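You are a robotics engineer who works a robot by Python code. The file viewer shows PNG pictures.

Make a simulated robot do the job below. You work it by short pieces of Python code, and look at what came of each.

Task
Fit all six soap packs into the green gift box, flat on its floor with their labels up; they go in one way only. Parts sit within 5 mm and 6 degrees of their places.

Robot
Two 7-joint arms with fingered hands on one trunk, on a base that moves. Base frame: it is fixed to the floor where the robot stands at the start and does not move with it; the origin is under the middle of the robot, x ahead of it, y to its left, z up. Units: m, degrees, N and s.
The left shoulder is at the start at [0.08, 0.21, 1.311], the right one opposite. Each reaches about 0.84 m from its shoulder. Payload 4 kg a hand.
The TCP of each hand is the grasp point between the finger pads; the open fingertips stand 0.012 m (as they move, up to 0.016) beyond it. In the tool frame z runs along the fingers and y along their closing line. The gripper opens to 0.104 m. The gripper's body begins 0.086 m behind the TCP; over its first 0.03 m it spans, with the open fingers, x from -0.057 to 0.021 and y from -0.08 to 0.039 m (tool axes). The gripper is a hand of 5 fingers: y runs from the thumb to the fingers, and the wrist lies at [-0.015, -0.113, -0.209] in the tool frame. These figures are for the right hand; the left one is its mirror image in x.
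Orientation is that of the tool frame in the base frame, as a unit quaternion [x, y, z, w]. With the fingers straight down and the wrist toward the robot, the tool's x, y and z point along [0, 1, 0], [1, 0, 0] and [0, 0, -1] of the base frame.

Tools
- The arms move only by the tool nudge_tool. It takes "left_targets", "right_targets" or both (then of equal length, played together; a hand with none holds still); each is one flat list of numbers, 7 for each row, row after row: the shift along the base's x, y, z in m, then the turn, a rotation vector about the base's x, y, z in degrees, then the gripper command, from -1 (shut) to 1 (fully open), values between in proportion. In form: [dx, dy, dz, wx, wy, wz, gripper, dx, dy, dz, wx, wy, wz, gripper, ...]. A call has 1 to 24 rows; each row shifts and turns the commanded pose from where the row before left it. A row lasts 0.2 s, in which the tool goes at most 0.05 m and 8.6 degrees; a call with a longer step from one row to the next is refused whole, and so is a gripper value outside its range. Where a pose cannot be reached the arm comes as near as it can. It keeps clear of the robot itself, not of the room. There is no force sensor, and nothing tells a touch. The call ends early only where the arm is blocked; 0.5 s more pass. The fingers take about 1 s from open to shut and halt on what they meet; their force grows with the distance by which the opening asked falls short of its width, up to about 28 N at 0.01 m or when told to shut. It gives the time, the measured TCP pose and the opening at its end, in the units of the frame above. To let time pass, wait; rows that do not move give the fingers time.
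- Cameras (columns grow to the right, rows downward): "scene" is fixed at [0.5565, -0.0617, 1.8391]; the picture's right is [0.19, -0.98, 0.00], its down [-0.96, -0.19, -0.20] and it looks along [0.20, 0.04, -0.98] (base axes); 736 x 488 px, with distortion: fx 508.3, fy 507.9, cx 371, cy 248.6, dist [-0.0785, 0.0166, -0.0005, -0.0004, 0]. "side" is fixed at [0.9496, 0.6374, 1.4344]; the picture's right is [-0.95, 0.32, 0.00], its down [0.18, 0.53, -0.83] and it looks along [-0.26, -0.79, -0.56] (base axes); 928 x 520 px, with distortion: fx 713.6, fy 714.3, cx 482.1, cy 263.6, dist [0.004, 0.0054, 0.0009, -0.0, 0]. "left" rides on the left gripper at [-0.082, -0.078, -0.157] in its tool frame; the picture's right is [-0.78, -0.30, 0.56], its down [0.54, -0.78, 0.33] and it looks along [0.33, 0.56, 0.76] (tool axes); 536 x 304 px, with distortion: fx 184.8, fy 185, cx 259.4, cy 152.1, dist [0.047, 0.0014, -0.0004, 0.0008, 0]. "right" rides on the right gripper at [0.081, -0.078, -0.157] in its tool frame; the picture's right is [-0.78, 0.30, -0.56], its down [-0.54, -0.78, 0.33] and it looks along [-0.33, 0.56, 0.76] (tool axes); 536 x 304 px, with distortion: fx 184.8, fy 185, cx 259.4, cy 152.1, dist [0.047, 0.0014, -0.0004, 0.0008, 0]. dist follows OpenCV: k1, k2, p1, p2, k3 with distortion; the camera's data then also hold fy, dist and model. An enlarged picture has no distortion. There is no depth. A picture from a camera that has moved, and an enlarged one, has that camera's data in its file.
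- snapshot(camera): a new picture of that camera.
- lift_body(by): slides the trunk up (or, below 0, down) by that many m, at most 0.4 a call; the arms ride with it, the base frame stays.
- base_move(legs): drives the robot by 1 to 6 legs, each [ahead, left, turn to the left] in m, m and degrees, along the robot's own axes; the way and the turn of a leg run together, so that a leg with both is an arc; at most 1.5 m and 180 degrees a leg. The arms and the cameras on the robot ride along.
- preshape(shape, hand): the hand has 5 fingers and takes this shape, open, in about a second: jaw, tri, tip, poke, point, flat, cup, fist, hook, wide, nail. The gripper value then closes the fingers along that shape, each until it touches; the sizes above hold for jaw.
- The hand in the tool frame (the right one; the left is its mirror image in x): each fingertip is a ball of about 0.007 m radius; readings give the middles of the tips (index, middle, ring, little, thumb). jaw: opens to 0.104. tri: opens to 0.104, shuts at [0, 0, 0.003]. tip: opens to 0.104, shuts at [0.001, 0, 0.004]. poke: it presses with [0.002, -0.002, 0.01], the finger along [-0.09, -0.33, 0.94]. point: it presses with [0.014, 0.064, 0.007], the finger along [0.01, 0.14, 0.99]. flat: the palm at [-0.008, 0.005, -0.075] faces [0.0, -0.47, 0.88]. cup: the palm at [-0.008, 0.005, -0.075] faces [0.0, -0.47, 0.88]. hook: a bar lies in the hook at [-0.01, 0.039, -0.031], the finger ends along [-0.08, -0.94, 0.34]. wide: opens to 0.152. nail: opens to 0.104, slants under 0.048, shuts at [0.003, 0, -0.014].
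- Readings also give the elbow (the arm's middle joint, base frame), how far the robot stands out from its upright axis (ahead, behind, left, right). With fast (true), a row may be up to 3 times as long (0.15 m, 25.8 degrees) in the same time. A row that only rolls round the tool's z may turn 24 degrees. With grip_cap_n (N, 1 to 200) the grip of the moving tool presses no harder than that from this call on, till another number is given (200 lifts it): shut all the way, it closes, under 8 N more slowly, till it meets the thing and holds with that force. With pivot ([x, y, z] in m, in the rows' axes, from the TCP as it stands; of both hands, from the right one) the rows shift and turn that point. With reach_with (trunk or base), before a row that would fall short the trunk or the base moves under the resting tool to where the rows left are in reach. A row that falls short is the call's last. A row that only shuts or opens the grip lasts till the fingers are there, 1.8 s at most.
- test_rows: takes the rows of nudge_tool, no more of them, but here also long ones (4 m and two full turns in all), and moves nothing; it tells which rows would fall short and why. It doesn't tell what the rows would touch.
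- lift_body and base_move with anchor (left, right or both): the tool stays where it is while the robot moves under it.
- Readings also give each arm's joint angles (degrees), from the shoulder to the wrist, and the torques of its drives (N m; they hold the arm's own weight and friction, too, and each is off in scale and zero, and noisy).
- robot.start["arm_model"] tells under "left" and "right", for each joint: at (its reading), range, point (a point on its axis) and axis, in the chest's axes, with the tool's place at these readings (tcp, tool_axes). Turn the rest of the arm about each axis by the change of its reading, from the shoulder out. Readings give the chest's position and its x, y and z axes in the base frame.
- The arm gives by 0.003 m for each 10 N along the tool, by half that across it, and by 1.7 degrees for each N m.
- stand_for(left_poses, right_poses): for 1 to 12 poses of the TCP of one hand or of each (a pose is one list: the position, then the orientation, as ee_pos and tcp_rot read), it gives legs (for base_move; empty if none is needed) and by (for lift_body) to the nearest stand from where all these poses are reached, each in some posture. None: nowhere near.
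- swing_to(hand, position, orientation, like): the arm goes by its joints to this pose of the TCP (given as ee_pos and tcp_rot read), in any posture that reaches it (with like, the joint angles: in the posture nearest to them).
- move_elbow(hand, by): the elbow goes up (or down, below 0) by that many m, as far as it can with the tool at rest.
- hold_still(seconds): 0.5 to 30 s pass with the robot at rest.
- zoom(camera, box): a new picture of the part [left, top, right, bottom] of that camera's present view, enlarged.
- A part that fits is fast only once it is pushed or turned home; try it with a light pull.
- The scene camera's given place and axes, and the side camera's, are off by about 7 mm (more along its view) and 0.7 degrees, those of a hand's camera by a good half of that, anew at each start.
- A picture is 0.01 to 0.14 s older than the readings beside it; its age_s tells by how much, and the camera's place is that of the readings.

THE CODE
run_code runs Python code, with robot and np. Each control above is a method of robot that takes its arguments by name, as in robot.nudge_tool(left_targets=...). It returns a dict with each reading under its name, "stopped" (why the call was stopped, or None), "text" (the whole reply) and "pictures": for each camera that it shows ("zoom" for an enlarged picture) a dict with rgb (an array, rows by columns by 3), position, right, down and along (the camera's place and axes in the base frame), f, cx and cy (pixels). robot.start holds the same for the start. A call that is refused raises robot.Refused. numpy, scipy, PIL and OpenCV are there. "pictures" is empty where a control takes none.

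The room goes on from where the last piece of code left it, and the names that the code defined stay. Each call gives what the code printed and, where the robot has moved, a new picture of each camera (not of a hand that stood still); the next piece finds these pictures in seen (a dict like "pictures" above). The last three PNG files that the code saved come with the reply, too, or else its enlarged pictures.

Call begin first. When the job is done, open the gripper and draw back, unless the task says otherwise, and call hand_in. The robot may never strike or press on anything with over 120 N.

Request:
begin()

```text
The code runs in /workdir/runs/start0.
clock: 0.0
left_ee_pos: [0.4576, 0.1726, 1.1059]
left_tcp_rot: [0.707, 0.707, 0.0, -0.001]
left_gripper_width: 0.1035
left_shape: jaw
left_fingertips: [[-0.0069, 0.058, 0.0027], [0.0112, 0.0593, 0.0045], [0.0272, 0.06, 0.0001], [0.0432, 0.0567, -0.0183], [-0.0002, -0.0585, 0.0019]]
left_joint angles: [-3.8, 30.8, -1.0, 120.7, -2.6, -114.5, 2.9]
left_joint torques: [-0.14, 8.72, -0.28, 2.79, -0.02, 0.89, -0.05]
left_elbow: [0.2164, 0.203, 1.0427]
right_ee_pos: [0.5636, -0.2454, 1.0948]
right_tcp_rot: [0.707, 0.707, 0.0, -0.001]
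right_gripper_width: 0.1035
right_shape: jaw
right_fingertips: [[0.0058, 0.0574, 0.0027], [-0.0113, 0.0596, 0.0038], [-0.0275, 0.059, -0.0001], [-0.043, 0.0565, -0.0192], [0.0003, -0.0589, 0.0015]]
right_joint angles: [15.0, 41.4, -9.8, 96.4, 9.9, -99.9, -0.4]
right_joint torques: [-0.73, 11.89, -0.81, 5.55, 0.13, 0.98, -0.12]
right_elbow: [0.2571, -0.2614, 1.0752]
trunk travel left (down, up): [-0.686, 0.154]
robot x, y, heading: [0.0009, 0.0021, -0.1]
stands out: [0.639, 0.27, 0.278, 0.312]
chest position: [0.0037, 0.0011, 1.3119]
chest axes: [[1.0, 0.0, -0.0026], [0.0, 1.0, 0.0003], [0.0026, -0.0003, 1.0]]
at 0 s; pictures: scene, right, left, side
```

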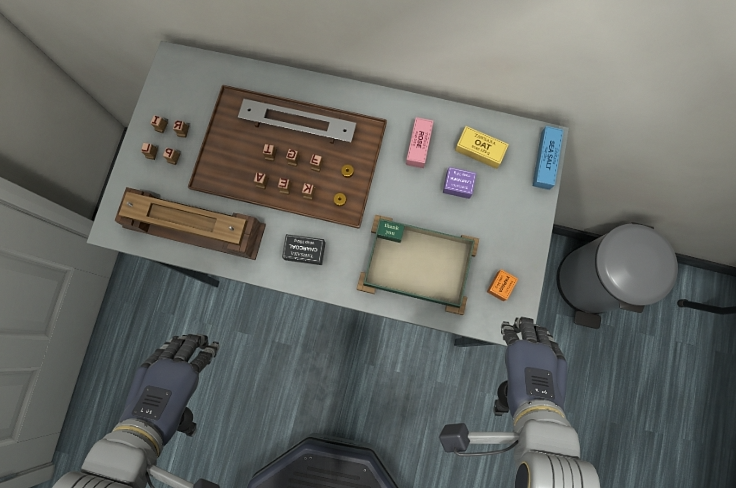

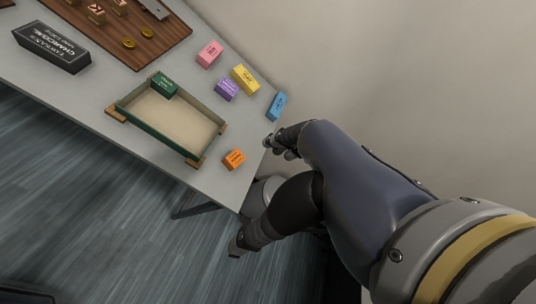

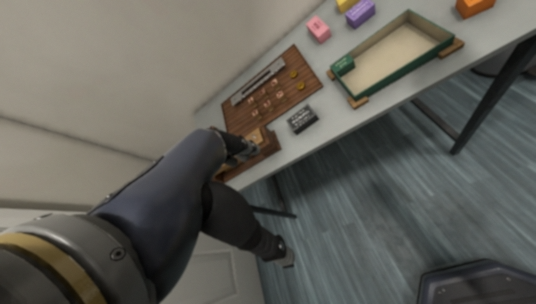

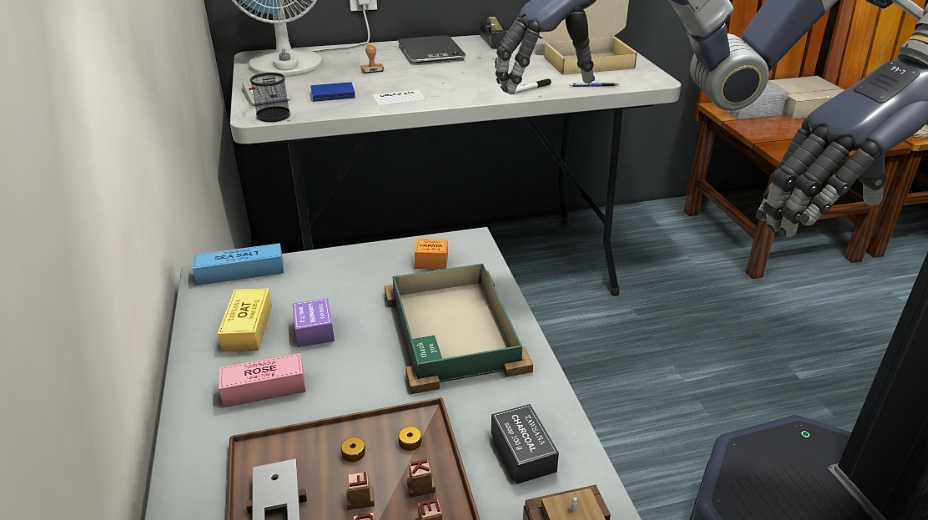

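```python
from PIL import Image
print(robot.start.keys())
for k,v in robot.start['pictures'].items():
    print(k,{a:(b if a!='rgb' else b.shape) for a,b in v.items()})
z1=robot.zoom(camera='scene',box=[345,195,505,325])
print(z1['text'])
z2=robot.zoom(camera='scene',box=[395,100,575,220])
z3=robot.zoom(camera='side',box=[360,225,560,405])
for z in (z1,z2,z3):
    print({a:(b if a!='rgb' else b.shape) for a,b in z['pictures']['zoom'].items()})
```

```text
dict_keys(['stopped', 'text', 'clock', 'left_ee_pos', 'left_tcp_rot', 'left_gripper_width', 'left_shape', 'left_fingertips', 'left_joint angles', 'left_joint torques', 'left_elbow', 'right_ee_pos', 'right_tcp_rot', 'right_gripper_width', 'right_shape', 'right_fingertips', 'right_joint angles', 'right_joint torques', 'right_elbow', 'trunk travel left (down, up)', 'robot x, y, heading', 'stands out', 'chest position', 'chest axes', 'pictures', 'arm_model'])
scene {'position': array([ 0.5565, -0.0617,  1.8391]), 'right': array([ 0.1941, -0.981 ,  0.    ]), 'down': array([-0.9603, -0.1901, -0.2042]), 'along': array([ 0.2003,  0.0396, -0.9789]), 'f': 508.3, 'cx': 371.0, 'cy': 248.6, 'fy': 507.9, 'dist': array([-0.0785,  0.0166, -0.0005, -0.0004,  0.    ]), 'model': 'radial', 'age_s': 0.087, 'rgb': (488, 736, 3)}
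right {'position': array([ 0.4851, -0.1637,  1.2533]), 'right': array([ 0.2954, -0.7774,  0.5554]), 'down': array([-0.7777, -0.5333, -0.3329]), 'along': array([ 0.5549, -0.3336, -0.7621]), 'f': 184.8, 'cx': 259.4, 'cy': 152.1, 'fy': 185.0, 'dist': array([ 0.047 ,  0.0014, -0.0004,  0.0008,  0.    ]), 'model': 'radial', 'age_s': 0.046, 'rgb': (304, 536, 3)}
left {'position': array([0.3802, 0.0918, 1.262 ]), 'right': array([-0.2965, -0.7761, -0.5566]), 'down': array([-0.7772,  0.5347, -0.3316]), 'along': array([ 0.555 ,  0.3343, -0.7618]), 'f': 184.8, 'cx': 259.4, 'cy': 152.1, 'fy': 185.0, 'dist': array([ 0.047 ,  0.0014, -0.0004,  0.0008,  0.    ]), 'model': 'radial', 'age_s': 0.046, 'rgb': (304, 536, 3)}
side {'position': array([0.9496, 0.6374, 1.4344]), 'right': array([-0.9485,  0.3166,  0.    ]), 'down': array([ 0.1773,  0.5313, -0.8284]), 'along': array([-0.2623, -0.7858, -0.5601]), 'f': 713.6, 'cx': 482.1, 'cy': 263.6, 'fy': 714.3, 'dist': array([ 0.004 ,  0.0054,  0.0009, -0.    ,  0.    ]), 'model': 'radial', 'age_s': 0.072, 'rgb': (520, 928, 3)}
3.71 times; it has an f, cx and cy of its own
{'position': array([ 0.5565, -0.0617,  1.8391]), 'right': array([ 0.1941, -0.981 ,  0.    ]), 'down': array([-0.9603, -0.1901, -0.2042]), 'along': array([ 0.2003,  0.0396, -0.9789]), 'f': 1887.4, 'cx': 165.4, 'cy': 200.2, 'age_s': 0.087, 'rgb': (486, 736, 3)}
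{'position': array([ 0.5565, -0.0617,  1.8391]), 'right': array([ 0.1941, -0.981 ,  0.    ]), 'down': array([-0.9603, -0.1901, -0.2042]), 'along': array([ 0.2003,  0.0396, -0.9789]), 'f': 2011.3, 'cx': -91.2, 'cy': 599.6, 'age_s': 0.087, 'rgb': (486, 736, 3)}
{'position': array([0.9496, 0.6374, 1.4344]), 'right': array([-0.9485,  0.3166,  0.    ]), 'down': array([ 0.1773,  0.5313, -0.8284]), 'along': array([-0.2623, -0.7858, -0.5601]), 'f': 2058.1, 'cx': 527.6, 'cy': 111.3, 'age_s': 0.072, 'rgb': (518, 928, 3)}
at 0 s; pictures: 002_zoom.png, 003_zoom.png, 004_zoom.png
```

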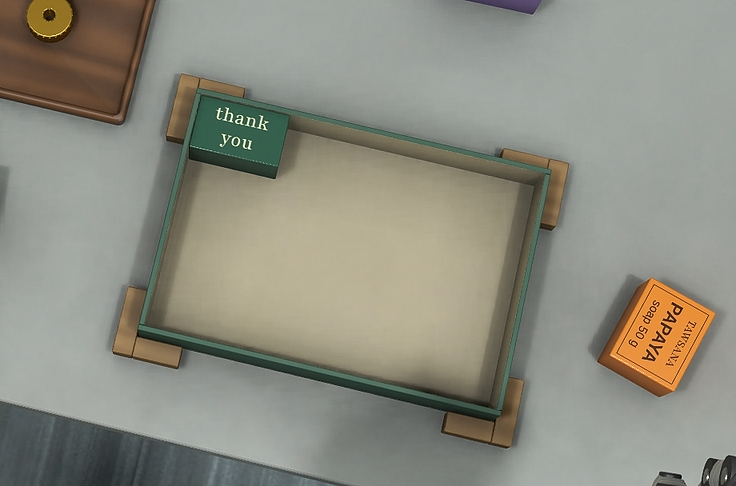

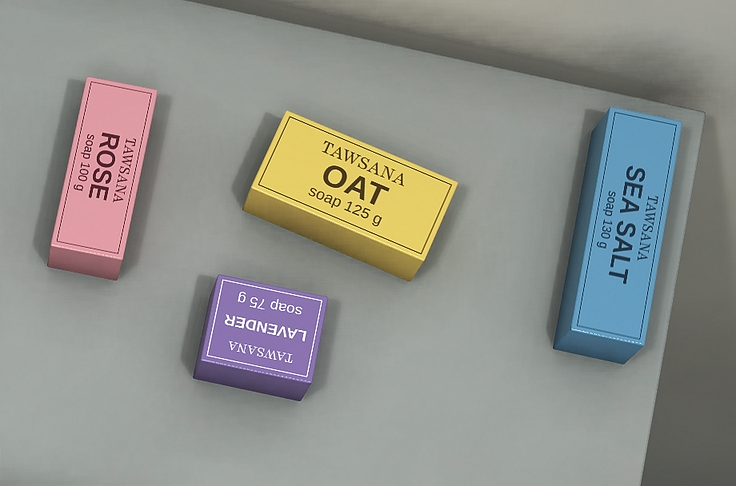

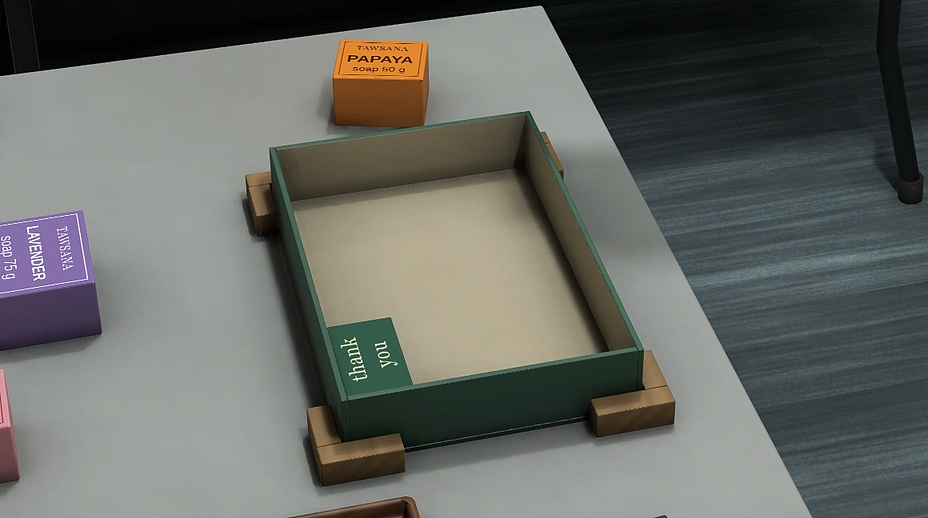

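```python
import pickle, cv2
Z={}
def zm(name,cam,c,w):
    H,W = (488,736) if cam=='scene' else ((520,928) if cam=='side' else (304,536))
    h=w*H/W
    r=robot.zoom(camera=cam,box=[c[0]-w/2,c[1]-h/2,c[0]+w/2,c[1]+h/2])
    Z[name]=r['pictures']['zoom']
    return Z[name]
def sv(name,fn=None):
    Image.fromarray(Z[name]['rgb']).save((fn or name)+'.png')
Z['box_s']=z1['pictures']['zoom'];Z['packs_s']=z2['pictures']['zoom'];Z['box_d']=z3['pictures']['zoom']
zm('char_s','scene',(304,250),122)
zm('char_d','side',(524,442),170)
zm('packs_d','side',(262,325),310)
sv('char_s');sv('char_d');sv('packs_d')
```

```text
at 0 s; pictures: char_s.png, char_d.png, packs_d.png
```

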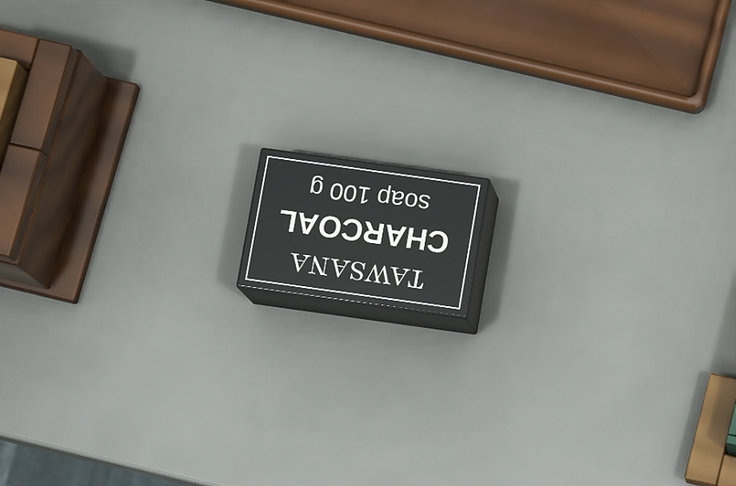

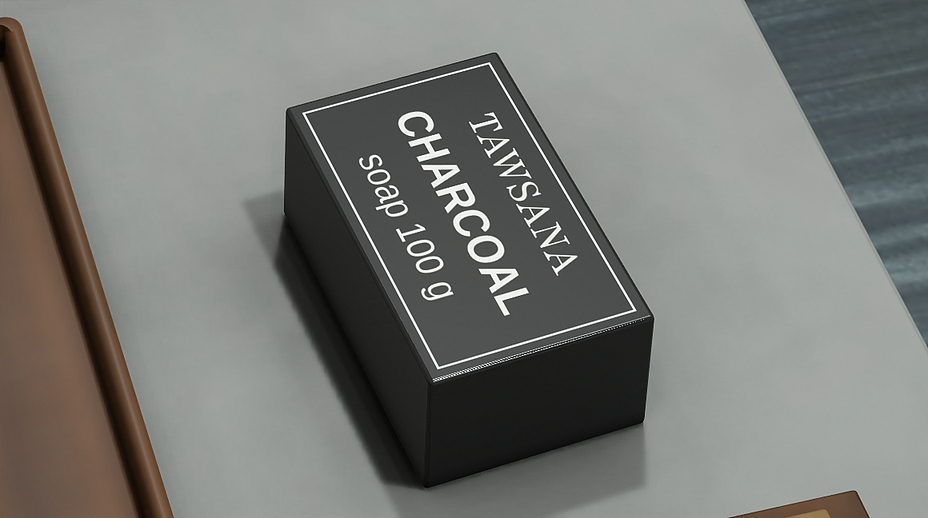

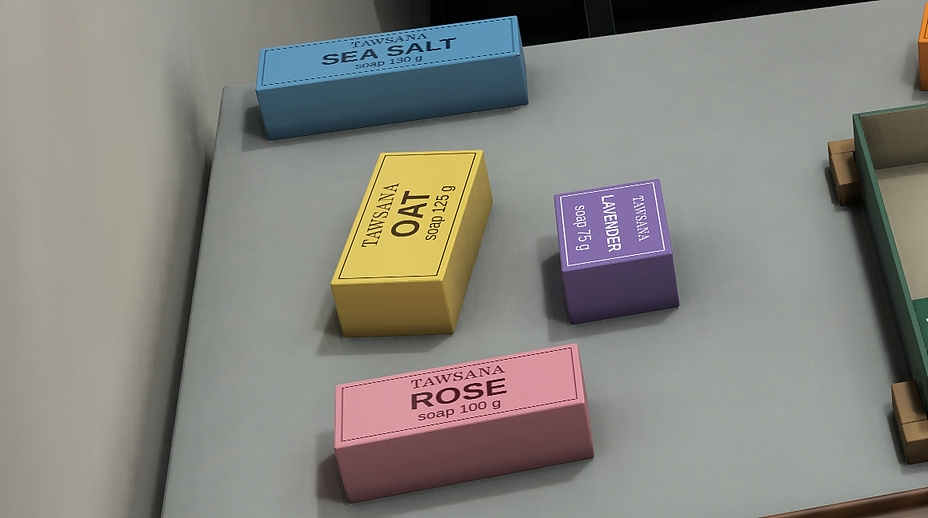

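```python
np.set_printoptions(precision=4,suppress=True,linewidth=150)
def ray(P,uv):
    u,v=uv
    if 'dist' in P and P.get('dist') is not None:
        K=np.array([[P['f'],0,P['cx']],[0,P.get('fy',P['f']),P['cy']],[0,0,1]])
        x,y=cv2.undistortPoints(np.array([[[u,v]]],float),K,np.array(P['dist']))[0,0]
    else:
        x=(u-P['cx'])/P['f'];y=(v-P['cy'])/P['f']
    d=x*np.array(P['right'])+y*np.array(P['down'])+np.array(P['along'])
    return np.array(P['position']),d/np.linalg.norm(d)
def tri(*obs):
    A=np.zeros((3,3));b=np.zeros(3);rs=[]
    for P,uv in obs:
        o,d=ray(P,uv);M=np.eye(3)-np.outer(d,d);A+=M;b+=M@o;rs.append((o,M))
    X=np.linalg.solve(A,b)
    return X,max(np.linalg.norm(M@(X-o)) for o,M in rs)
def onz(P,uv,z):
    o,d=ray(P,uv);return o+d*(z-o[2])/d[2]
def proj(P,X):
    X=np.atleast_2d(X)-np.array(P['position'])
    x=X@P['right'];y=X@P['down'];z=X@P['along']
    x=x/z;y=y/z
    if P.get('dist') is not None:
        k1,k2,p1,p2,k3=P['dist'];r2=x*x+y*y;s=1+k1*r2+k2*r2*r2+k3*r2**3
        x,y=x*s+2*p1*x*y+p2*(r2+2*x*x),y*s+p1*(r2+2*y*y)+2*p2*x*y
    return np.stack([x*P['f']+P['cx'],y*P.get('fy',P['f'])+P['cy']],1)
C={
'char':('char_s','char_d',[((262,148),(431,382)),((490,179),(287,109)),((467,319),(497,53)),((237,286),(654,316))]),
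'rose':('packs_s','packs_d',[((87,77),(335,447)),((157,90),(336,384)),((123,260),(577,343)),((51,246),(586,402))]),
'oat':('packs_s','packs_d',[((287,111),(331,283)),((459,181),(381,152)),((424,260),(483,150)),((250,188),(441,280))]),
'lav':('packs_s','packs_d',[((218,274),(562,271)),((328,296),(555,194)),((311,382),(660,179)),((199,360),(673,255))]),
'salt':('packs_s','packs_d',[((609,108),(256,91)),((683,121),(259,48)),((644,346),(517,15)),((569,332),(524,55))]),
'box':('box_s','box_d',[((197,89),(345,400)),((551,170),(271,148)),((502,416),(529,111)),((139,329),(643,350))]),
}
for k,(a,b,pts) in C.items():
    Xs=[tri((Z[a],p),(Z[b],q)) for p,q in pts]
    X=np.array([x for x,e in Xs])
    print(k,'\n',X,np.array([e for x,e in Xs]))
    print('  sides',np.linalg.norm(X-np.roll(X,-1,0),axis=1))
print(tri((Z['char_s'],(252,303)),(Z['char_d'],(644,421))))
print(tri((Z['packs_s'],(48,266)),(Z['packs_d'],(593,457))))
print(tri((Z['packs_s'],(193,378)),(Z['packs_d'],(679,306))))
```

```text
char 
 [[0.7547 0.1584 0.8261]
 [0.7584 0.0798 0.8262]
 [0.7096 0.0775 0.825 ]
 [0.7063 0.1562 0.8253]] [0.0055 0.0063 0.0064 0.0057]
  sides [0.0787 0.0488 0.0788 0.0485]
rose 
 [[ 1.0563 -0.0578  0.8342]
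 [ 1.0552 -0.0959  0.8351]
 [ 0.9576 -0.0943  0.8318]
 [ 0.9581 -0.0556  0.8318]] [0.0065 0.007  0.0074 0.0071]
  sides [0.0381 0.0977 0.0388 0.0982]
oat 
 [[ 1.0561 -0.1661  0.8349]
 [ 1.0322 -0.2613  0.8358]
 [ 0.9856 -0.2497  0.8341]
 [ 1.0097 -0.1538  0.8339]] [0.0077 0.0093 0.0091 0.0073]
  sides [0.0982 0.048  0.0989 0.048 ]
lav 
 [[ 0.9587 -0.1447  0.8328]
 [ 0.9563 -0.203   0.8338]
 [ 0.9082 -0.2015  0.8322]
 [ 0.9102 -0.1426  0.8312]] [0.0078 0.0088 0.0092 0.0081]
  sides [0.0584 0.0482 0.0589 0.0486]
salt 
 [[ 1.0889 -0.3343  0.8363]
 [ 1.0877 -0.3733  0.8378]
 [ 0.9595 -0.3686  0.8347]
 [ 0.9597 -0.3294  0.834 ]] [0.0091 0.0097 0.0101 0.0101]
  sides [0.039  0.1284 0.0392 0.1293]
box 
 [[ 0.8198 -0.0232  0.8345]
 [ 0.8103 -0.2203  0.835 ]
 [ 0.6738 -0.2155  0.831 ]
 [ 0.6841 -0.0173  0.8301]] [0.0073 0.0093 0.0094 0.0073]
  sides [0.1974 0.1366 0.1984 0.1359]
(array([0.7064, 0.1564, 0.7937]), np.float64(0.00556600419982777))
(array([ 0.9593, -0.056 ,  0.8005]), np.float64(0.0069663796339656915))
(array([ 0.9107, -0.1437,  0.8004]), np.float64(0.007998822725677148))
at 0 s; pictures: none, as the robot has not moved
```

```python
for k,(a,b,pts) in {'pap':('box_s','box_d',[((653,278),(333,76)),((716,314),(340,40)),((674,392),(428,41)),((611,354),(428,78))]),
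 'blk':('box_s','box_d',[((200,94),(348,395)),((290,115),(328,327)),((279,166),(391,318)),((189,145),(412,385))]),
 'inner':('box_s','box_d',[((200,94),(348,395)),((546,174),(276,152)),((498,410),(526,115)),((145,325),(638,347))])}.items():
    Xs=[tri((Z[a],p),(Z[b],q)) for p,q in pts]
    X=np.array([x for x,e in Xs])
    print(k,'\n',X,np.array([e for x,e in Xs]))
    print('  sides',np.linalg.norm(X-np.roll(X,-1,0),axis=1))
print(tri((Z['box_s'],(532,184)),(Z['box_d'],(292,200))), tri((Z['box_s'],(488,403)),(Z['box_d'],(517,168))))
def solve(W,H,blk,pcs):
    g=np.zeros((H,W),int);g[:blk[1],:blk[0]]=1
    sols=[]
    def rec(left,pl):
        if not left: sols.append(pl);return
        idx=np.argwhere(g==0)[0];v,u=idx
        for n in left:
            a,b=pcs[n]
            for w,h in {(a,b),(b,a)}:
                if u+w<=W and v+h<=H and not g[v:v+h,u:u+w].any():
                    g[v:v+h,u:u+w]=1
                    rec([m for m in left if m!=n],pl+[(n,int(u),int(v),w,h)])
                    g[v:v+h,u:u+w]=0
    rec(list(pcs),[]);return sols
pcs=dict(char=(8,5),rose=(10,4),oat=(10,5),lav=(6,5),salt=(13,4),pap=(5,4))
for s in solve(19,13,(5,3),pcs):print(s)
```

```text
pap 
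 [[ 0.7628 -0.2841  0.8296]
 [ 0.75   -0.3204  0.8285]
 [ 0.704  -0.304   0.8282]
 [ 0.7161 -0.267   0.8295]] [0.0098 0.01   0.01   0.0115]
  sides [0.0385 0.0489 0.0389 0.0498]
blk 
 [[ 0.8176 -0.0254  0.8347]
 [ 0.8151 -0.0758  0.8325]
 [ 0.786  -0.075   0.8307]
 [ 0.7888 -0.0249  0.8326]] [0.007  0.008  0.0082 0.0069]
  sides [0.0505 0.0292 0.0501 0.0288]
inner 
 [[ 0.8176 -0.0254  0.8347]
 [ 0.8081 -0.2183  0.8333]
 [ 0.6765 -0.2129  0.8308]
 [ 0.6863 -0.0198  0.8306]] [0.007  0.0092 0.0095 0.008 ]
  sides [0.1931 0.1318 0.1933 0.1315]
(array([ 0.8053, -0.2146,  0.8059]), np.float64(0.012050761638307317)) (array([ 0.6826, -0.2114,  0.7992]), np.float64(0.010145205510429522))
[('oat', 5, 0, 10, 5), ('salt', 15, 0, 4, 13), ('lav', 0, 3, 5, 6), ('pap', 5, 5, 5, 4), ('char', 10, 5, 5, 8), ('rose', 0, 9, 10, 4)]
at 0 s; pictures: none, as the robot has not moved
```

```python
from scipy.spatial.transform import Rotation as R
S0=robot.start['pictures']
for uv in [(88,243),(162,41),(568,128),(530,340),(400,318)]:
    print(uv,onz(S0['scene'],uv,0.80))
import pprint; pprint.pprint(robot.start['arm_model']['right'])
R0=R.from_matrix(np.array([[0,1,0],[1,0,0],[0,0,-1]]).T)
def Q(yaw): return (R.from_euler('z',yaw,degrees=True)*R0).as_quat()
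def pose(p,yaw): return [float(a) for a in list(p)+list(Q(yaw))]
sets={
'salt':[pose((1.025,-0.35,0.825),88),pose((0.745,-0.195,0.83),87)],
'oat':[pose((1.02,-0.207,0.825),-14),pose((0.79,-0.12,0.83),-3)],
'rose':[pose((1.007,-0.075,0.825),89),pose((0.70,-0.07,0.83),-3)],
'lav':[pose((0.933,-0.173,0.825),-2),pose((0.76,-0.05,0.83),87)],
'char':[pose((0.732,0.118,0.825),2),pose((0.72,-0.14,0.83),87)],
'pap':[pose((0.733,-0.294,0.825),71),pose((0.74,-0.1,0.83),-3)],
}
for k,v in sets.items():
    print(k,robot.stand_for(right_poses=v)['text'])
print(robot.stand_for(right_poses=sum(sets.values(),[])))
```

```text
(88, 243) [0.6633 0.5775 0.8   ]
(162, 41) [1.1623 0.558  0.8   ]
(568, 128) [ 1.1248 -0.3982  0.8   ]
(530, 340) [ 0.6454 -0.3738  0.8   ]
(400, 318) [ 0.639  -0.1056  0.8   ]
{'at': [15.01, 41.38, -9.85, 96.41, 9.94, -99.87, -0.39],
 'axis': [[0.0026, -0.0003, -1.0],
          [-0.2591, -0.9659, -0.0004],
          [0.6404, -0.1714, -0.7487],
          [-0.1316, -0.9848, 0.1129],
          [0.6805, -0.0069, 0.7327],
          [-0.0052, -1.0, -0.0046],
          [0.6052, 0.0005, -0.7961]],
 'point': [[0.0764, -0.2096, 0.0704],
           [0.0766, -0.2097, 0.0004],
           [0.1342, -0.2251, -0.067],
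           [0.2536, -0.2606, -0.2373],
           [0.3045, -0.2578, -0.1535],
           [0.4433, -0.2592, -0.0041],
           [0.4857, -0.2591, -0.0598]],
 'range': [[-107.0, 107.0],
           [-66.0, 124.0],
           [-147.0, 147.0],
           [2.0, 147.0],
           [-164.0, 164.0],
           [-115.0, 115.0],
           [-172.0, 172.0]],
 'slides': [False, False, False, False, False, False, False],
 'tcp': [0.5576, -0.244, -0.2128],
 'tool_axes': [[-0.0002, 1.0, 0.0004],
               [1.0, 0.0002, 0.0043],
               [0.0043, 0.0004, -1.0]]}
salt legs: [[0.6, 0.0, 0.0]]
by: -0.1
oat legs: [[0.45, 0.0, 0.0]]
by: 0.0
rose legs: [[0.525, 0.0, 0.0]]
by: -0.1
lav legs: [[0.3, 0.0, 0.0]]
by: -0.1
char legs: [[0.225, 0.0, 0.0]]
by: -0.1
pap legs: [[0.225, -0.075, 0.0]]
by: -0.1
{'stopped': None, 'text': 'legs: [[0.6, 0.0, 0.0]]\nby: -0.1', 'legs': [[0.6, 0.0, 0.0]], 'by': -0.1, 'pictures': {}}
at 0 s; pictures: scene, side
```

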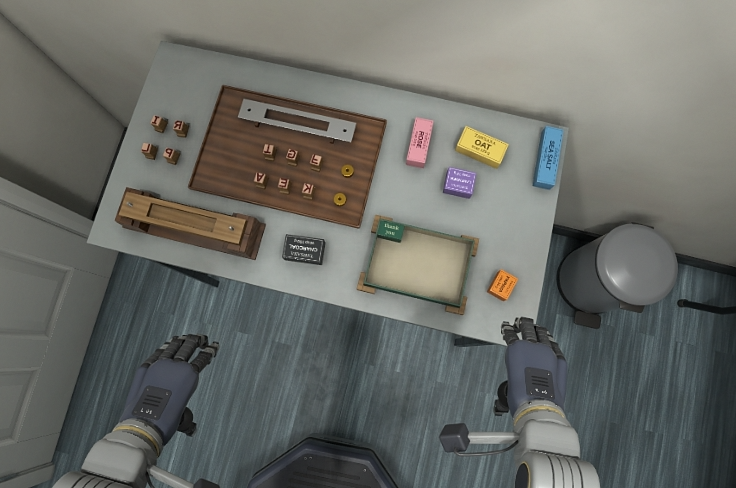

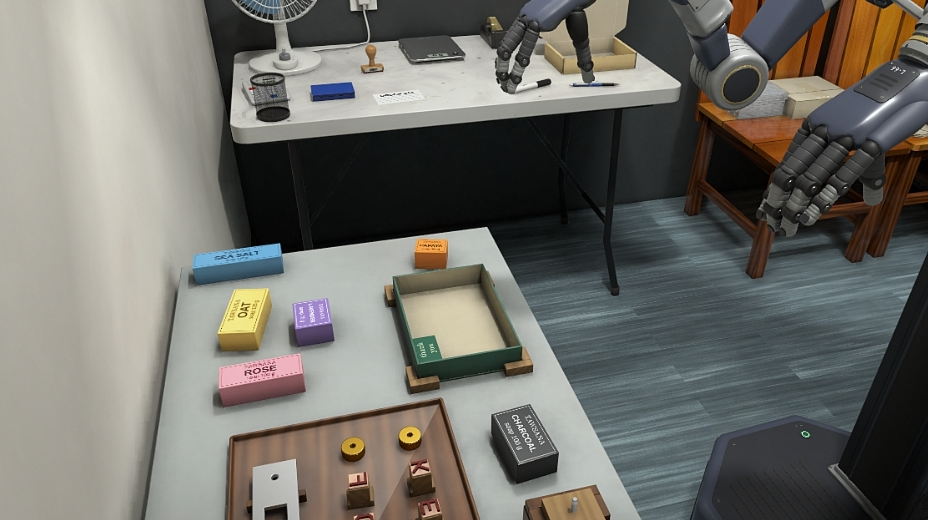

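```python
for uv in [(457,343),(217,283),(310,437),(360,447),(250,480),(390,480)]:
    print(uv,onz(S0['scene'],uv,0.0),onz(S0['scene'],uv,0.25))
print('left cam leg',onz(S0['left'],(455,152),0),onz(S0['left'],(294,216),0))
print('right cam leg',onz(S0['right'],(173,218),0))
for uv in [(705,480),(715,440),(790,417),(850,430),(830,468)]:
    print('side',uv,onz(S0['side'],uv,0.2),onz(S0['side'],uv,0.3))
print(tri((S0['scene'],(310,437)),(S0['side'],(715,440))))
zm('a','side',(760,330),340);sv('a')
zm('b','left',(420,200),230);sv('b')
zm('c','scene',(330,400),330);sv('c')
```

```text
(457, 343) [ 0.6539 -0.3561  0.    ] [ 0.6407 -0.3161  0.25  ]
(217, 283) [0.6963 0.5422 0.    ] [0.6773 0.4601 0.25  ]
(310, 437) [0.2361 0.0904 0.    ] [0.2796 0.0697 0.25  ]
(360, 447) [ 0.2375 -0.0863  0.    ] [ 0.2809 -0.0829  0.25  ]
(250, 480) [0.0535 0.2628 0.    ] [0.1219 0.2187 0.25  ]
(390, 480) [ 0.1499 -0.2088  0.    ] [ 0.2052 -0.1888  0.25  ]
left cam leg [ 0.6252 -0.3349  0.    ] [0.681  0.5733 0.    ]
right cam leg [ 0.646  -0.3432  0.    ]
side (705, 480) [ 0.1812 -0.1643  0.2   ] [ 0.2435 -0.0994  0.3   ]
side (715, 440) [ 0.0972 -0.2535  0.2   ] [ 0.1663 -0.1814  0.3   ]
side (790, 417) [-0.1097 -0.259   0.2   ] [-0.0239 -0.1864  0.3   ]
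side (850, 430) [-0.2137 -0.1822  0.2   ] [-0.1194 -0.1158  0.3   ]
side (830, 468) [-0.0937 -0.1071  0.2   ] [-0.0092 -0.0467  0.3   ]
(array([0.3517, 0.0334, 0.5894]), np.float64(0.015054889327293463))
Traceback (most recent call last):
  File "code6", line 9, in <module>
    zm('a','side',(760,330),340);sv('a')
    ~~^^^^^^^^^^^^^^^^^^^^^^^^^^
  File "code2", line 7, in zm
    r=robot.zoom(camera=cam,box=[c[0]-w/2,c[1]-h/2,c[0]+w/2,c[1]+h/2])
Refused: 930.0 is not a number from 0 to 928
at 0 s; pictures: none, as the robot has not moved
```

```python
for uv in [(55,447),(90,300),(120,135)]:
    print(uv,onz(S0['scene'],uv,0.0))
AM=robot.start['arm_model']
def fk(q,hand='right'):
    m=AM[hand];Rm=np.eye(3);t=np.zeros(3);pts=[]
    for i in range(7):
        a=np.array(m['axis'][i]);p=np.array(m['point'][i]);pts.append(Rm@p+t)
        Ri=R.from_rotvec(a/np.linalg.norm(a)*np.radians(q[i]-m['at'][i])).as_matrix()
        t=Rm@(p-Ri@p)+t;Rm=Rm@Ri
    return Rm@np.array(m['tcp'])+t,Rm@np.array(m['tool_axes']).T,pts
ql=list(robot.start['left_joint angles'])
for d in (-80,80):
    q=list(ql);q[0]+=d;q[5]=-105
    p,Rm,pts=fk(q,'left');print(q,p+np.array(robot.start['chest position']),R.from_matrix(Rm).as_quat(),pts[3])
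```

```text
(55, 447) [0.0085 0.9726 0.    ]
(90, 300) [0.5394 0.9962 0.    ]
(120, 135) [1.1913 1.0789 0.    ]
[-83.8, 30.8, -1.0, 120.7, -2.6, -105, 2.9] [ 0.1136 -0.1968  1.1302] [0.993  0.0837 0.0052 0.0836] [ 0.0923  0.0747 -0.2676]
[76.2, 30.8, -1.0, 120.7, -2.6, -105, 2.9] [0.1895 0.6062 1.1301] [0.0898 0.9924 0.0827 0.0119] [ 0.1095  0.3429 -0.2676]
at 0 s; pictures: none, as the robot has not moved
```

```python
q=[76.2, 30.8, -1.0, 120.7, -2.6, -105, 2.9]
p,Rm,_=fk(q,'left')
r=robot.swing_to(hand='left',position=[float(a) for a in p+np.array(robot.start['chest position'])],orientation=[float(a) for a in R.from_matrix(Rm).as_quat()],like=q)
print(r['text'])
r=robot.base_move(legs=[[0.28,0.03,0]])
print(r['text'])
```

```text
clock: 3.6
left_ee_pos: [0.1904, 0.6065, 1.1288]
left_tcp_rot: [0.092, 0.992, 0.083, 0.013]
left_gripper_width: 0.1035
left_shape: jaw
left_fingertips: [[-0.0069, 0.058, 0.0027], [0.0112, 0.0593, 0.0045], [0.0272, 0.06, 0.0001], [0.0432, 0.0567, -0.0183], [-0.0002, -0.0585, 0.0019]]
left_joint angles: [74.5, 31.1, 1.6, 120.7, -2.7, -105.1, 1.5]
left_joint torques: [0.29, 8.96, -0.13, 3.41, 0.09, 1.0, -0.09]
left_elbow: [0.1138, 0.3438, 1.0461]
right_ee_pos: [0.563, -0.2432, 1.095]
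right_tcp_rot: [0.707, 0.707, -0.001, -0.001]
right_gripper_width: 0.1035
right_shape: jaw
right_fingertips: [[0.0058, 0.0574, 0.0027], [-0.0113, 0.0596, 0.0038], [-0.0275, 0.059, -0.0001], [-0.043, 0.0565, -0.0192], [0.0003, -0.0589, 0.0015]]
right_joint angles: [15.0, 41.5, -9.8, 96.2, 9.9, -99.8, -0.4]
right_joint torques: [-0.64, 11.76, -0.58, 5.61, 0.09, 0.97, -0.09]
right_elbow: [0.2589, -0.2611, 1.0737]
trunk travel left (down, up): [-0.686, 0.154]
robot x, y, heading: [0.0009, 0.0021, -0.1]
stands out: [0.64, 0.27, 0.681, 0.311]
chest position: [0.0025, -0.0003, 1.3106]
chest axes: [[1.0, 0.0, -0.002], [0.0, 1.0, -0.0007], [0.002, 0.0007, 1.0]]
clock: 6.4
left_ee_pos: [0.4723, 0.6356, 1.1305]
left_tcp_rot: [0.092, 0.992, 0.082, 0.013]
left_gripper_width: 0.1035
left_shape: jaw
left_fingertips: [[-0.0069, 0.058, 0.0027], [0.0112, 0.0593, 0.0045], [0.0272, 0.06, 0.0001], [0.0432, 0.0567, -0.0183], [-0.0002, -0.0585, 0.0019]]
left_joint angles: [74.6, 31.2, 1.6, 120.7, -2.7, -105.3, 1.5]
left_joint torques: [0.55, 8.67, -0.12, 3.22, 0.16, 0.97, -0.12]
left_elbow: [0.3975, 0.3723, 1.0429]
right_ee_pos: [0.846, -0.2135, 1.0959]
right_tcp_rot: [0.707, 0.707, -0.001, -0.001]
right_gripper_width: 0.1035
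right_shape: jaw
right_fingertips: [[0.0058, 0.0574, 0.0027], [-0.0113, 0.0596, 0.0038], [-0.0275, 0.059, -0.0001], [-0.043, 0.0565, -0.0192], [0.0003, -0.0589, 0.0015]]
right_joint angles: [15.0, 41.5, -9.9, 96.2, 9.9, -99.9, -0.4]
right_joint torques: [-0.42, 11.27, -0.56, 5.77, 0.1, 0.87, -0.09]
right_elbow: [0.5397, -0.2316, 1.0746]
trunk travel left (down, up): [-0.686, 0.154]
robot x, y, heading: [0.2836, 0.0293, -0.2]
stands out: [0.64, 0.27, 0.68, 0.311]
chest position: [0.2858, 0.0304, 1.3104]
chest axes: [[1.0, -0.0001, -0.0023], [0.0001, 1.0, -0.0007], [0.0023, 0.0007, 1.0]]
at 6 s; pictures: scene, right, left, side
```

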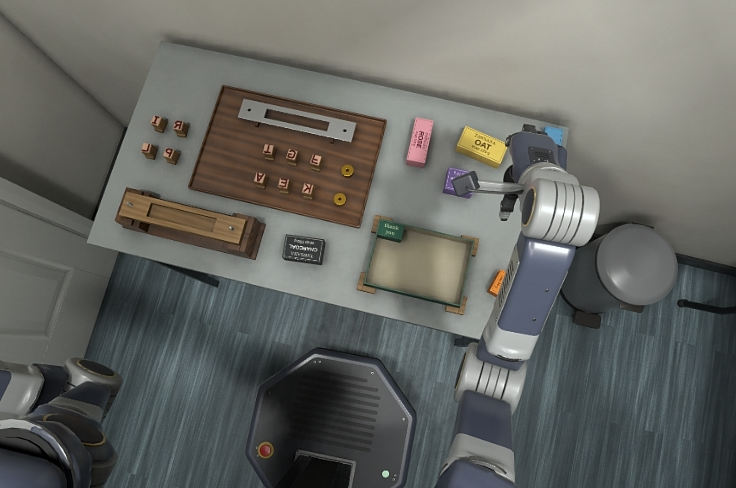

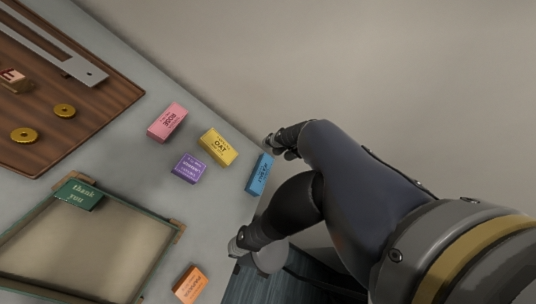

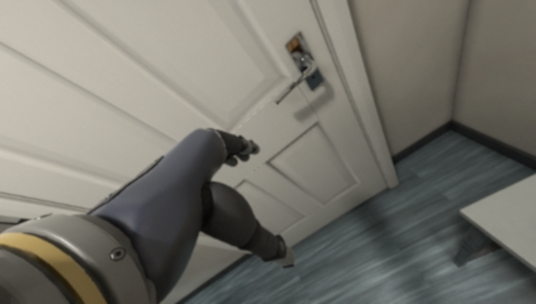

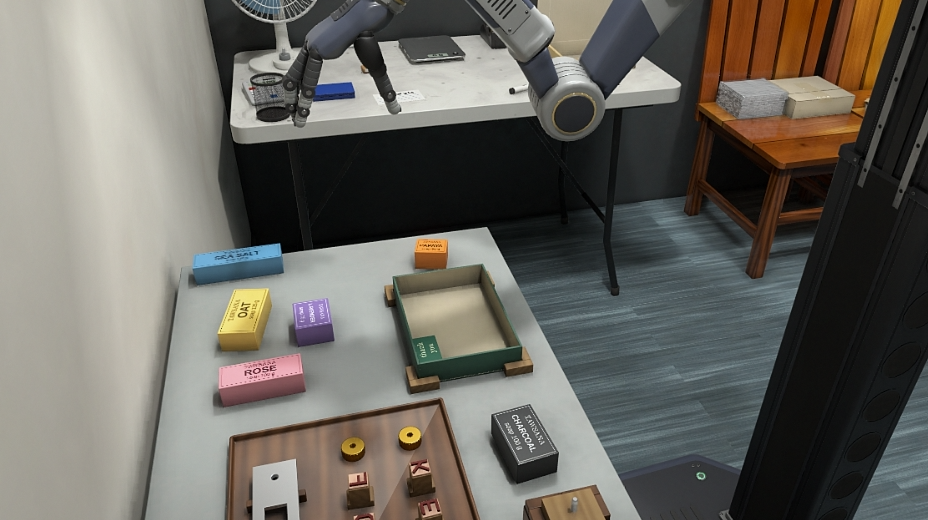

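```python
ST={'r':r,'g':1.0}
def cur():
    r=ST['r'];return np.array(r['right_ee_pos']),R.from_quat(r['right_tcp_rot'])
def Ryaw(yaw): return R.from_euler('z',yaw,degrees=True)*R0
def yawof(Rm):
    v=(Rm*R0.inv()).as_euler('ZYX',degrees=True);return v
def rows_to(p,Rt,p0=None,Rs=None,step=0.03,ang=7,g=None,n=None):
    if p0 is None: p0,Rs=cur()
    g=ST['g'] if g is None else g
    d=np.array(p)-p0;w=(Rt*Rs.inv()).as_rotvec(degrees=True)
    if n is None: n=int(max(1,np.ceil(np.linalg.norm(d)/step),np.ceil(np.linalg.norm(w)/ang)))
    return [[*(d/n),*(w/n),g] for _ in range(n)]
def send(rows,**kw):
    for i in range(0,len(rows),24):
        r=robot.nudge_tool(right_targets=[float(a) for row in rows[i:i+24] for a in row],**kw)
        ST['r']=r;ST['g']=rows[min(i+23,len(rows)-1)][6]
        if r['stopped']:
            print('STOPPED',r['stopped']);raise RuntimeError('stopped')
    return r
def rep(tag=''):
    r=ST['r'];p,Rm=cur()
    print(tag,'tcp',p,'ypr',np.round(yawof(Rm),2),'w',r['right_gripper_width'],'q',r['right_joint angles'],'elb',r['right_elbow'])
def go(p,yaw,step=0.03,ang=7,g=None,n=None,quiet=False,**kw):
    Rt=Ryaw(yaw) if np.isscalar(yaw) else yaw
    r=send(rows_to(p,Rt,step=step,ang=ang,g=g,n=n),**kw)
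    if not quiet: rep()
    return r
def test(pts):
    p0,Rs=cur();rows=[]
    for p,yaw in pts:
        Rt=Ryaw(yaw);rows+=rows_to(p,Rt,p0,Rs,n=1);p0=np.array(p);Rs=Rt
    print(robot.test_rows(right_targets=[float(a) for row in rows for a in row])['text'])
test([((0.84,-0.2,0.98),0),((0.76,-0.12,0.93),0),((0.76,-0.12,0.93),45),((0.76,-0.12,0.93),88),((0.76,-0.12,0.83),88)])
test([((0.84,-0.2,0.98),0),((0.70,-0.07,0.93),-3),((0.70,-0.07,0.83),-3),((0.73,0.118,0.9),2),((0.73,0.118,0.82),2)])
```

```text
every row is in reach
right fingertips at the last pose, as now bent (base frame): [[0.755, -0.063, 0.827], [0.772, -0.063, 0.826], [0.789, -0.063, 0.83], [0.804, -0.066, 0.849], [0.757, -0.18, 0.828]]
every row is in reach
right fingertips at the last pose, as now bent (base frame): [[0.787, 0.125, 0.817], [0.789, 0.108, 0.816], [0.789, 0.091, 0.82], [0.788, 0.076, 0.839], [0.67, 0.115, 0.818]]
at 6 s; pictures: scene, side
```

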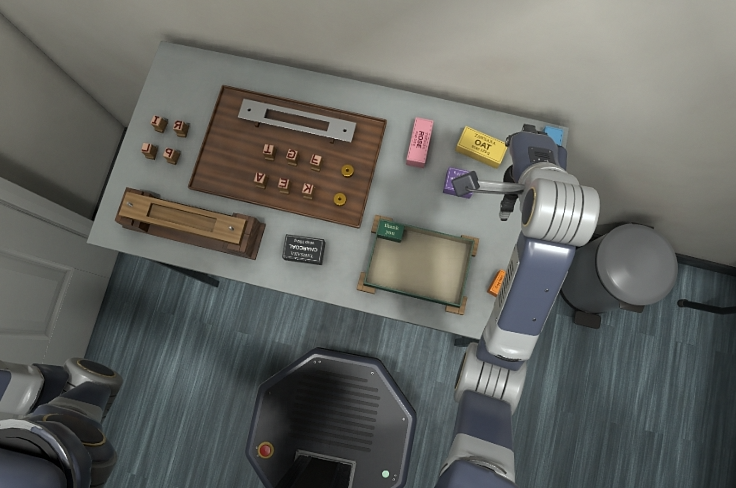

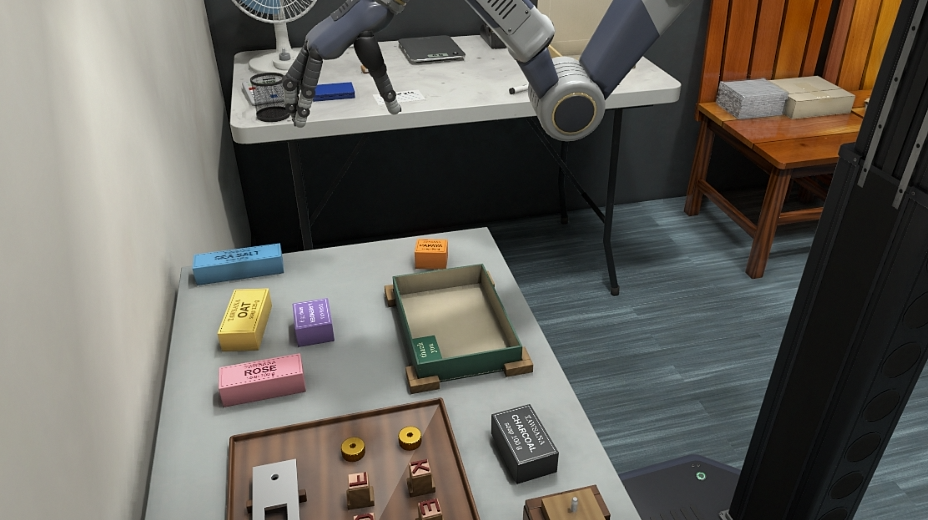

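```python
OBJ0={'char':(0.732,0.118,0.826),'rose':(1.007,-0.076,0.833),'oat':(1.021,-0.208,0.834),'lav':(0.933,-0.173,0.833),'salt':(1.024,-0.351,0.835),'pap':(0.733,-0.294,0.829),'blk':(0.802,-0.05,0.833)}
RAD={'char':0.06,'rose':0.065,'oat':0.065,'lav':0.05,'salt':0.08,'pap':0.045,'blk':0.04}
SZ={'scene':(736,488),'side':(928,520),'right':(536,304),'left':(536,304)}
def base_pic(cam):
    if cam in('scene','side'): return S0[cam]
    return robot.snapshot(camera=cam)['pictures'][cam]
def look(cam,c,rad,P=None,dz=0.02):
    P=P or base_pic(cam);W,H=SZ[cam];c=np.array(c)
    pts=np.array([c+[rad*np.cos(a),rad*np.sin(a),z] for a in np.linspace(0,2*np.pi,12,endpoint=False) for z in(0,-dz)])
    if ((pts-P['position'])@P['along']).min()<0.02: return None
    uc=proj(P,c)[0]
    if not(5<uc[0]<W-5 and 5<uc[1]<H-5): return None
    uv=proj(P,pts);lo=np.maximum(uv.min(0),0);hi=np.minimum(uv.max(0),[W,H])
    return robot.zoom(camera=cam,box=[float(lo[0]),float(lo[1]),float(hi[0]),float(hi[1])])['pictures']['zoom']
VIEWS=[]
def collect(tag,cam='right',names=None):
    P=base_pic(cam)
    for k in (names or OBJ0):
        z=look(cam,OBJ0[k],RAD[k],P)
        if z is not None: VIEWS.append(dict(tag=tag,cam=cam,obj=k,P=z,tcp=cur(),full=P))
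collect('h0')
collect('sd','side')
for i,(p,yaw) in enumerate([((0.86,-0.2,0.95),0),((0.84,-0.08,0.93),0),((0.73,0.08,0.93),0),((0.72,-0.07,0.93),-3),((0.76,-0.12,0.93),45),((0.76,-0.12,0.93),88),((0.74,0.05,0.93),88),((0.78,-0.22,0.98),88),((0.73,-0.29,0.93),60)]):
    go(p,yaw);collect('h%d'%(i+1))
print([(v['tag'],v['obj']) for v in VIEWS])
def sheet(pics,fn,cols=6,w=268,labels=None):
    ims=[]
    for i,p in enumerate(pics):
        im=p['rgb'] if isinstance(p,dict) else p
        im=cv2.resize(im,(w,int(w*0.6)),interpolation=cv2.INTER_AREA).copy()
        if labels: cv2.putText(im,labels[i],(3,14),0,0.5,(255,0,0),1)
        ims.append(im)
    while len(ims)%cols: ims.append(np.zeros_like(ims[0]))
    Image.fromarray(np.vstack([np.hstack(ims[i:i+cols]) for i in range(0,len(ims),cols)])).save(fn)
sheet([v['P'] for v in VIEWS],'sheet.png',cols=7,w=220,labels=[v['tag']+v['obj'] for v in VIEWS])
```

```text
tcp [ 0.8581 -0.2036  0.9512] ypr [0.   0.16 0.  ] w 0.1037 q [14.1, 25.9, -11.3, 86.2, 6.5, -74.7, -1.9] elb [0.473, -0.2126, 1.0326]
 tcp [ 0.8429 -0.078   0.9312] ypr [ 0.   -0.32  0.  ] w 0.1037 q [-0.4, 23.0, -17.4, 86.2, -4.7, -72.6, 18.6] elb [0.4646, -0.1845, 1.0266]
 tcp [0.7286 0.0798 0.9249] ypr [ 0.    0.   -0.16] w 0.1037 q [-22.6, 19.5, -27.6, 91.2, -19.2, -84.3, 48.5] elb [0.4414, -0.1607, 1.0239]
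 tcp [ 0.719  -0.0693  0.9326] ypr [-2.75  0.33  0.32] w 0.1037 q [-5.4, 2.5, -17.3, 109.8, -14.3, -78.6, 24.4] elb [0.3567, -0.1893, 1.0075]
 tcp [ 0.7627 -0.1196  0.9299] ypr [44.61 -0.26 -0.02] w 0.1037 q [10.5, 14.4, -6.2, 96.2, 28.7, -84.4, -44.9] elb [0.4182, -0.1927, 1.0153]
 tcp [ 0.7592 -0.1211  0.931 ] ypr [88.17  0.11 -0.12] w 0.1037 q [15.9, 28.9, -12.0, 77.6, 44.2, -103.7, -81.9] elb [0.4837, -0.2196, 1.038]
 tcp [0.7417 0.0517 0.9289] ypr [88.17  0.11 -0.  ] w 0.1037 q [-4.6, 29.0, -18.1, 78.1, 42.0, -88.4, -61.0] elb [0.4912, -0.1763, 1.0376]
 tcp [ 0.7787 -0.2239  0.9789] ypr [87.71 -0.11  0.  ] w 0.1037 q [25.8, 40.3, -8.8, 69.8, 46.0, -114.2, -89.3] elb [0.5242, -0.2616, 1.0699]
 tcp [ 0.729  -0.291   0.9317] ypr [59.87 -0.11  0.03] w 0.1037 q [35.7, 24.5, -2.1, 83.1, 39.9, -106.0, -81.7] elb [0.4467, -0.242, 1.0307]
[('h0', 'rose'), ('h0', 'oat'), ('h0', 'lav'), ('h0', 'salt'), ('h0', 'pap'), ('h0', 'blk'), ('sd', 'char'), ('sd', 'rose'), ('sd', 'oat'), ('sd', 'lav'), ('sd', 'salt'), ('sd', 'pap'), ('sd', 'blk'), ('h1', 'rose'), ('h1', 'oat'), ('h1', 'lav'), ('h1', 'salt'), ('h1', 'blk'), ('h2', 'rose'), ('h2', 'oat'), ('h2', 'lav'), ('h2', 'salt'), ('h2', 'blk'), ('h3', 'char'), ('h3', 'rose'), ('h3', 'oat'), ('h3', 'lav'), ('h3', 'salt'), ('h3', 'pap'), ('h3', 'blk'), ('h4', 'char'), ('h4', 'rose'), ('h4', 'oat'), ('h4', 'lav'), ('h4', 'salt'), ('h4', 'pap'), ('h4', 'blk'), ('h5', 'char'), ('h5', 'rose'), ('h5', 'oat'), ('h5', 'lav'), ('h5', 'salt'), ('h5', 'blk'), ('h6', 'char'), ('h6', 'rose'), ('h6', 'lav'), ('h6', 'blk'), ('h7', 'char'), ('h8', 'char'), ('h8', 'rose'), ('h8', 'oat'), ('h8', 'lav'), ('h8', 'pap'), ('h8', 'blk'), ('h9', 'rose'), ('h9', 'oat'), ('h9', 'lav'), ('h9', 'salt'), ('h9', 'pap'), ('h9', 'blk')]
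at 24 s; pictures: scene, right, side, sheet.png
```

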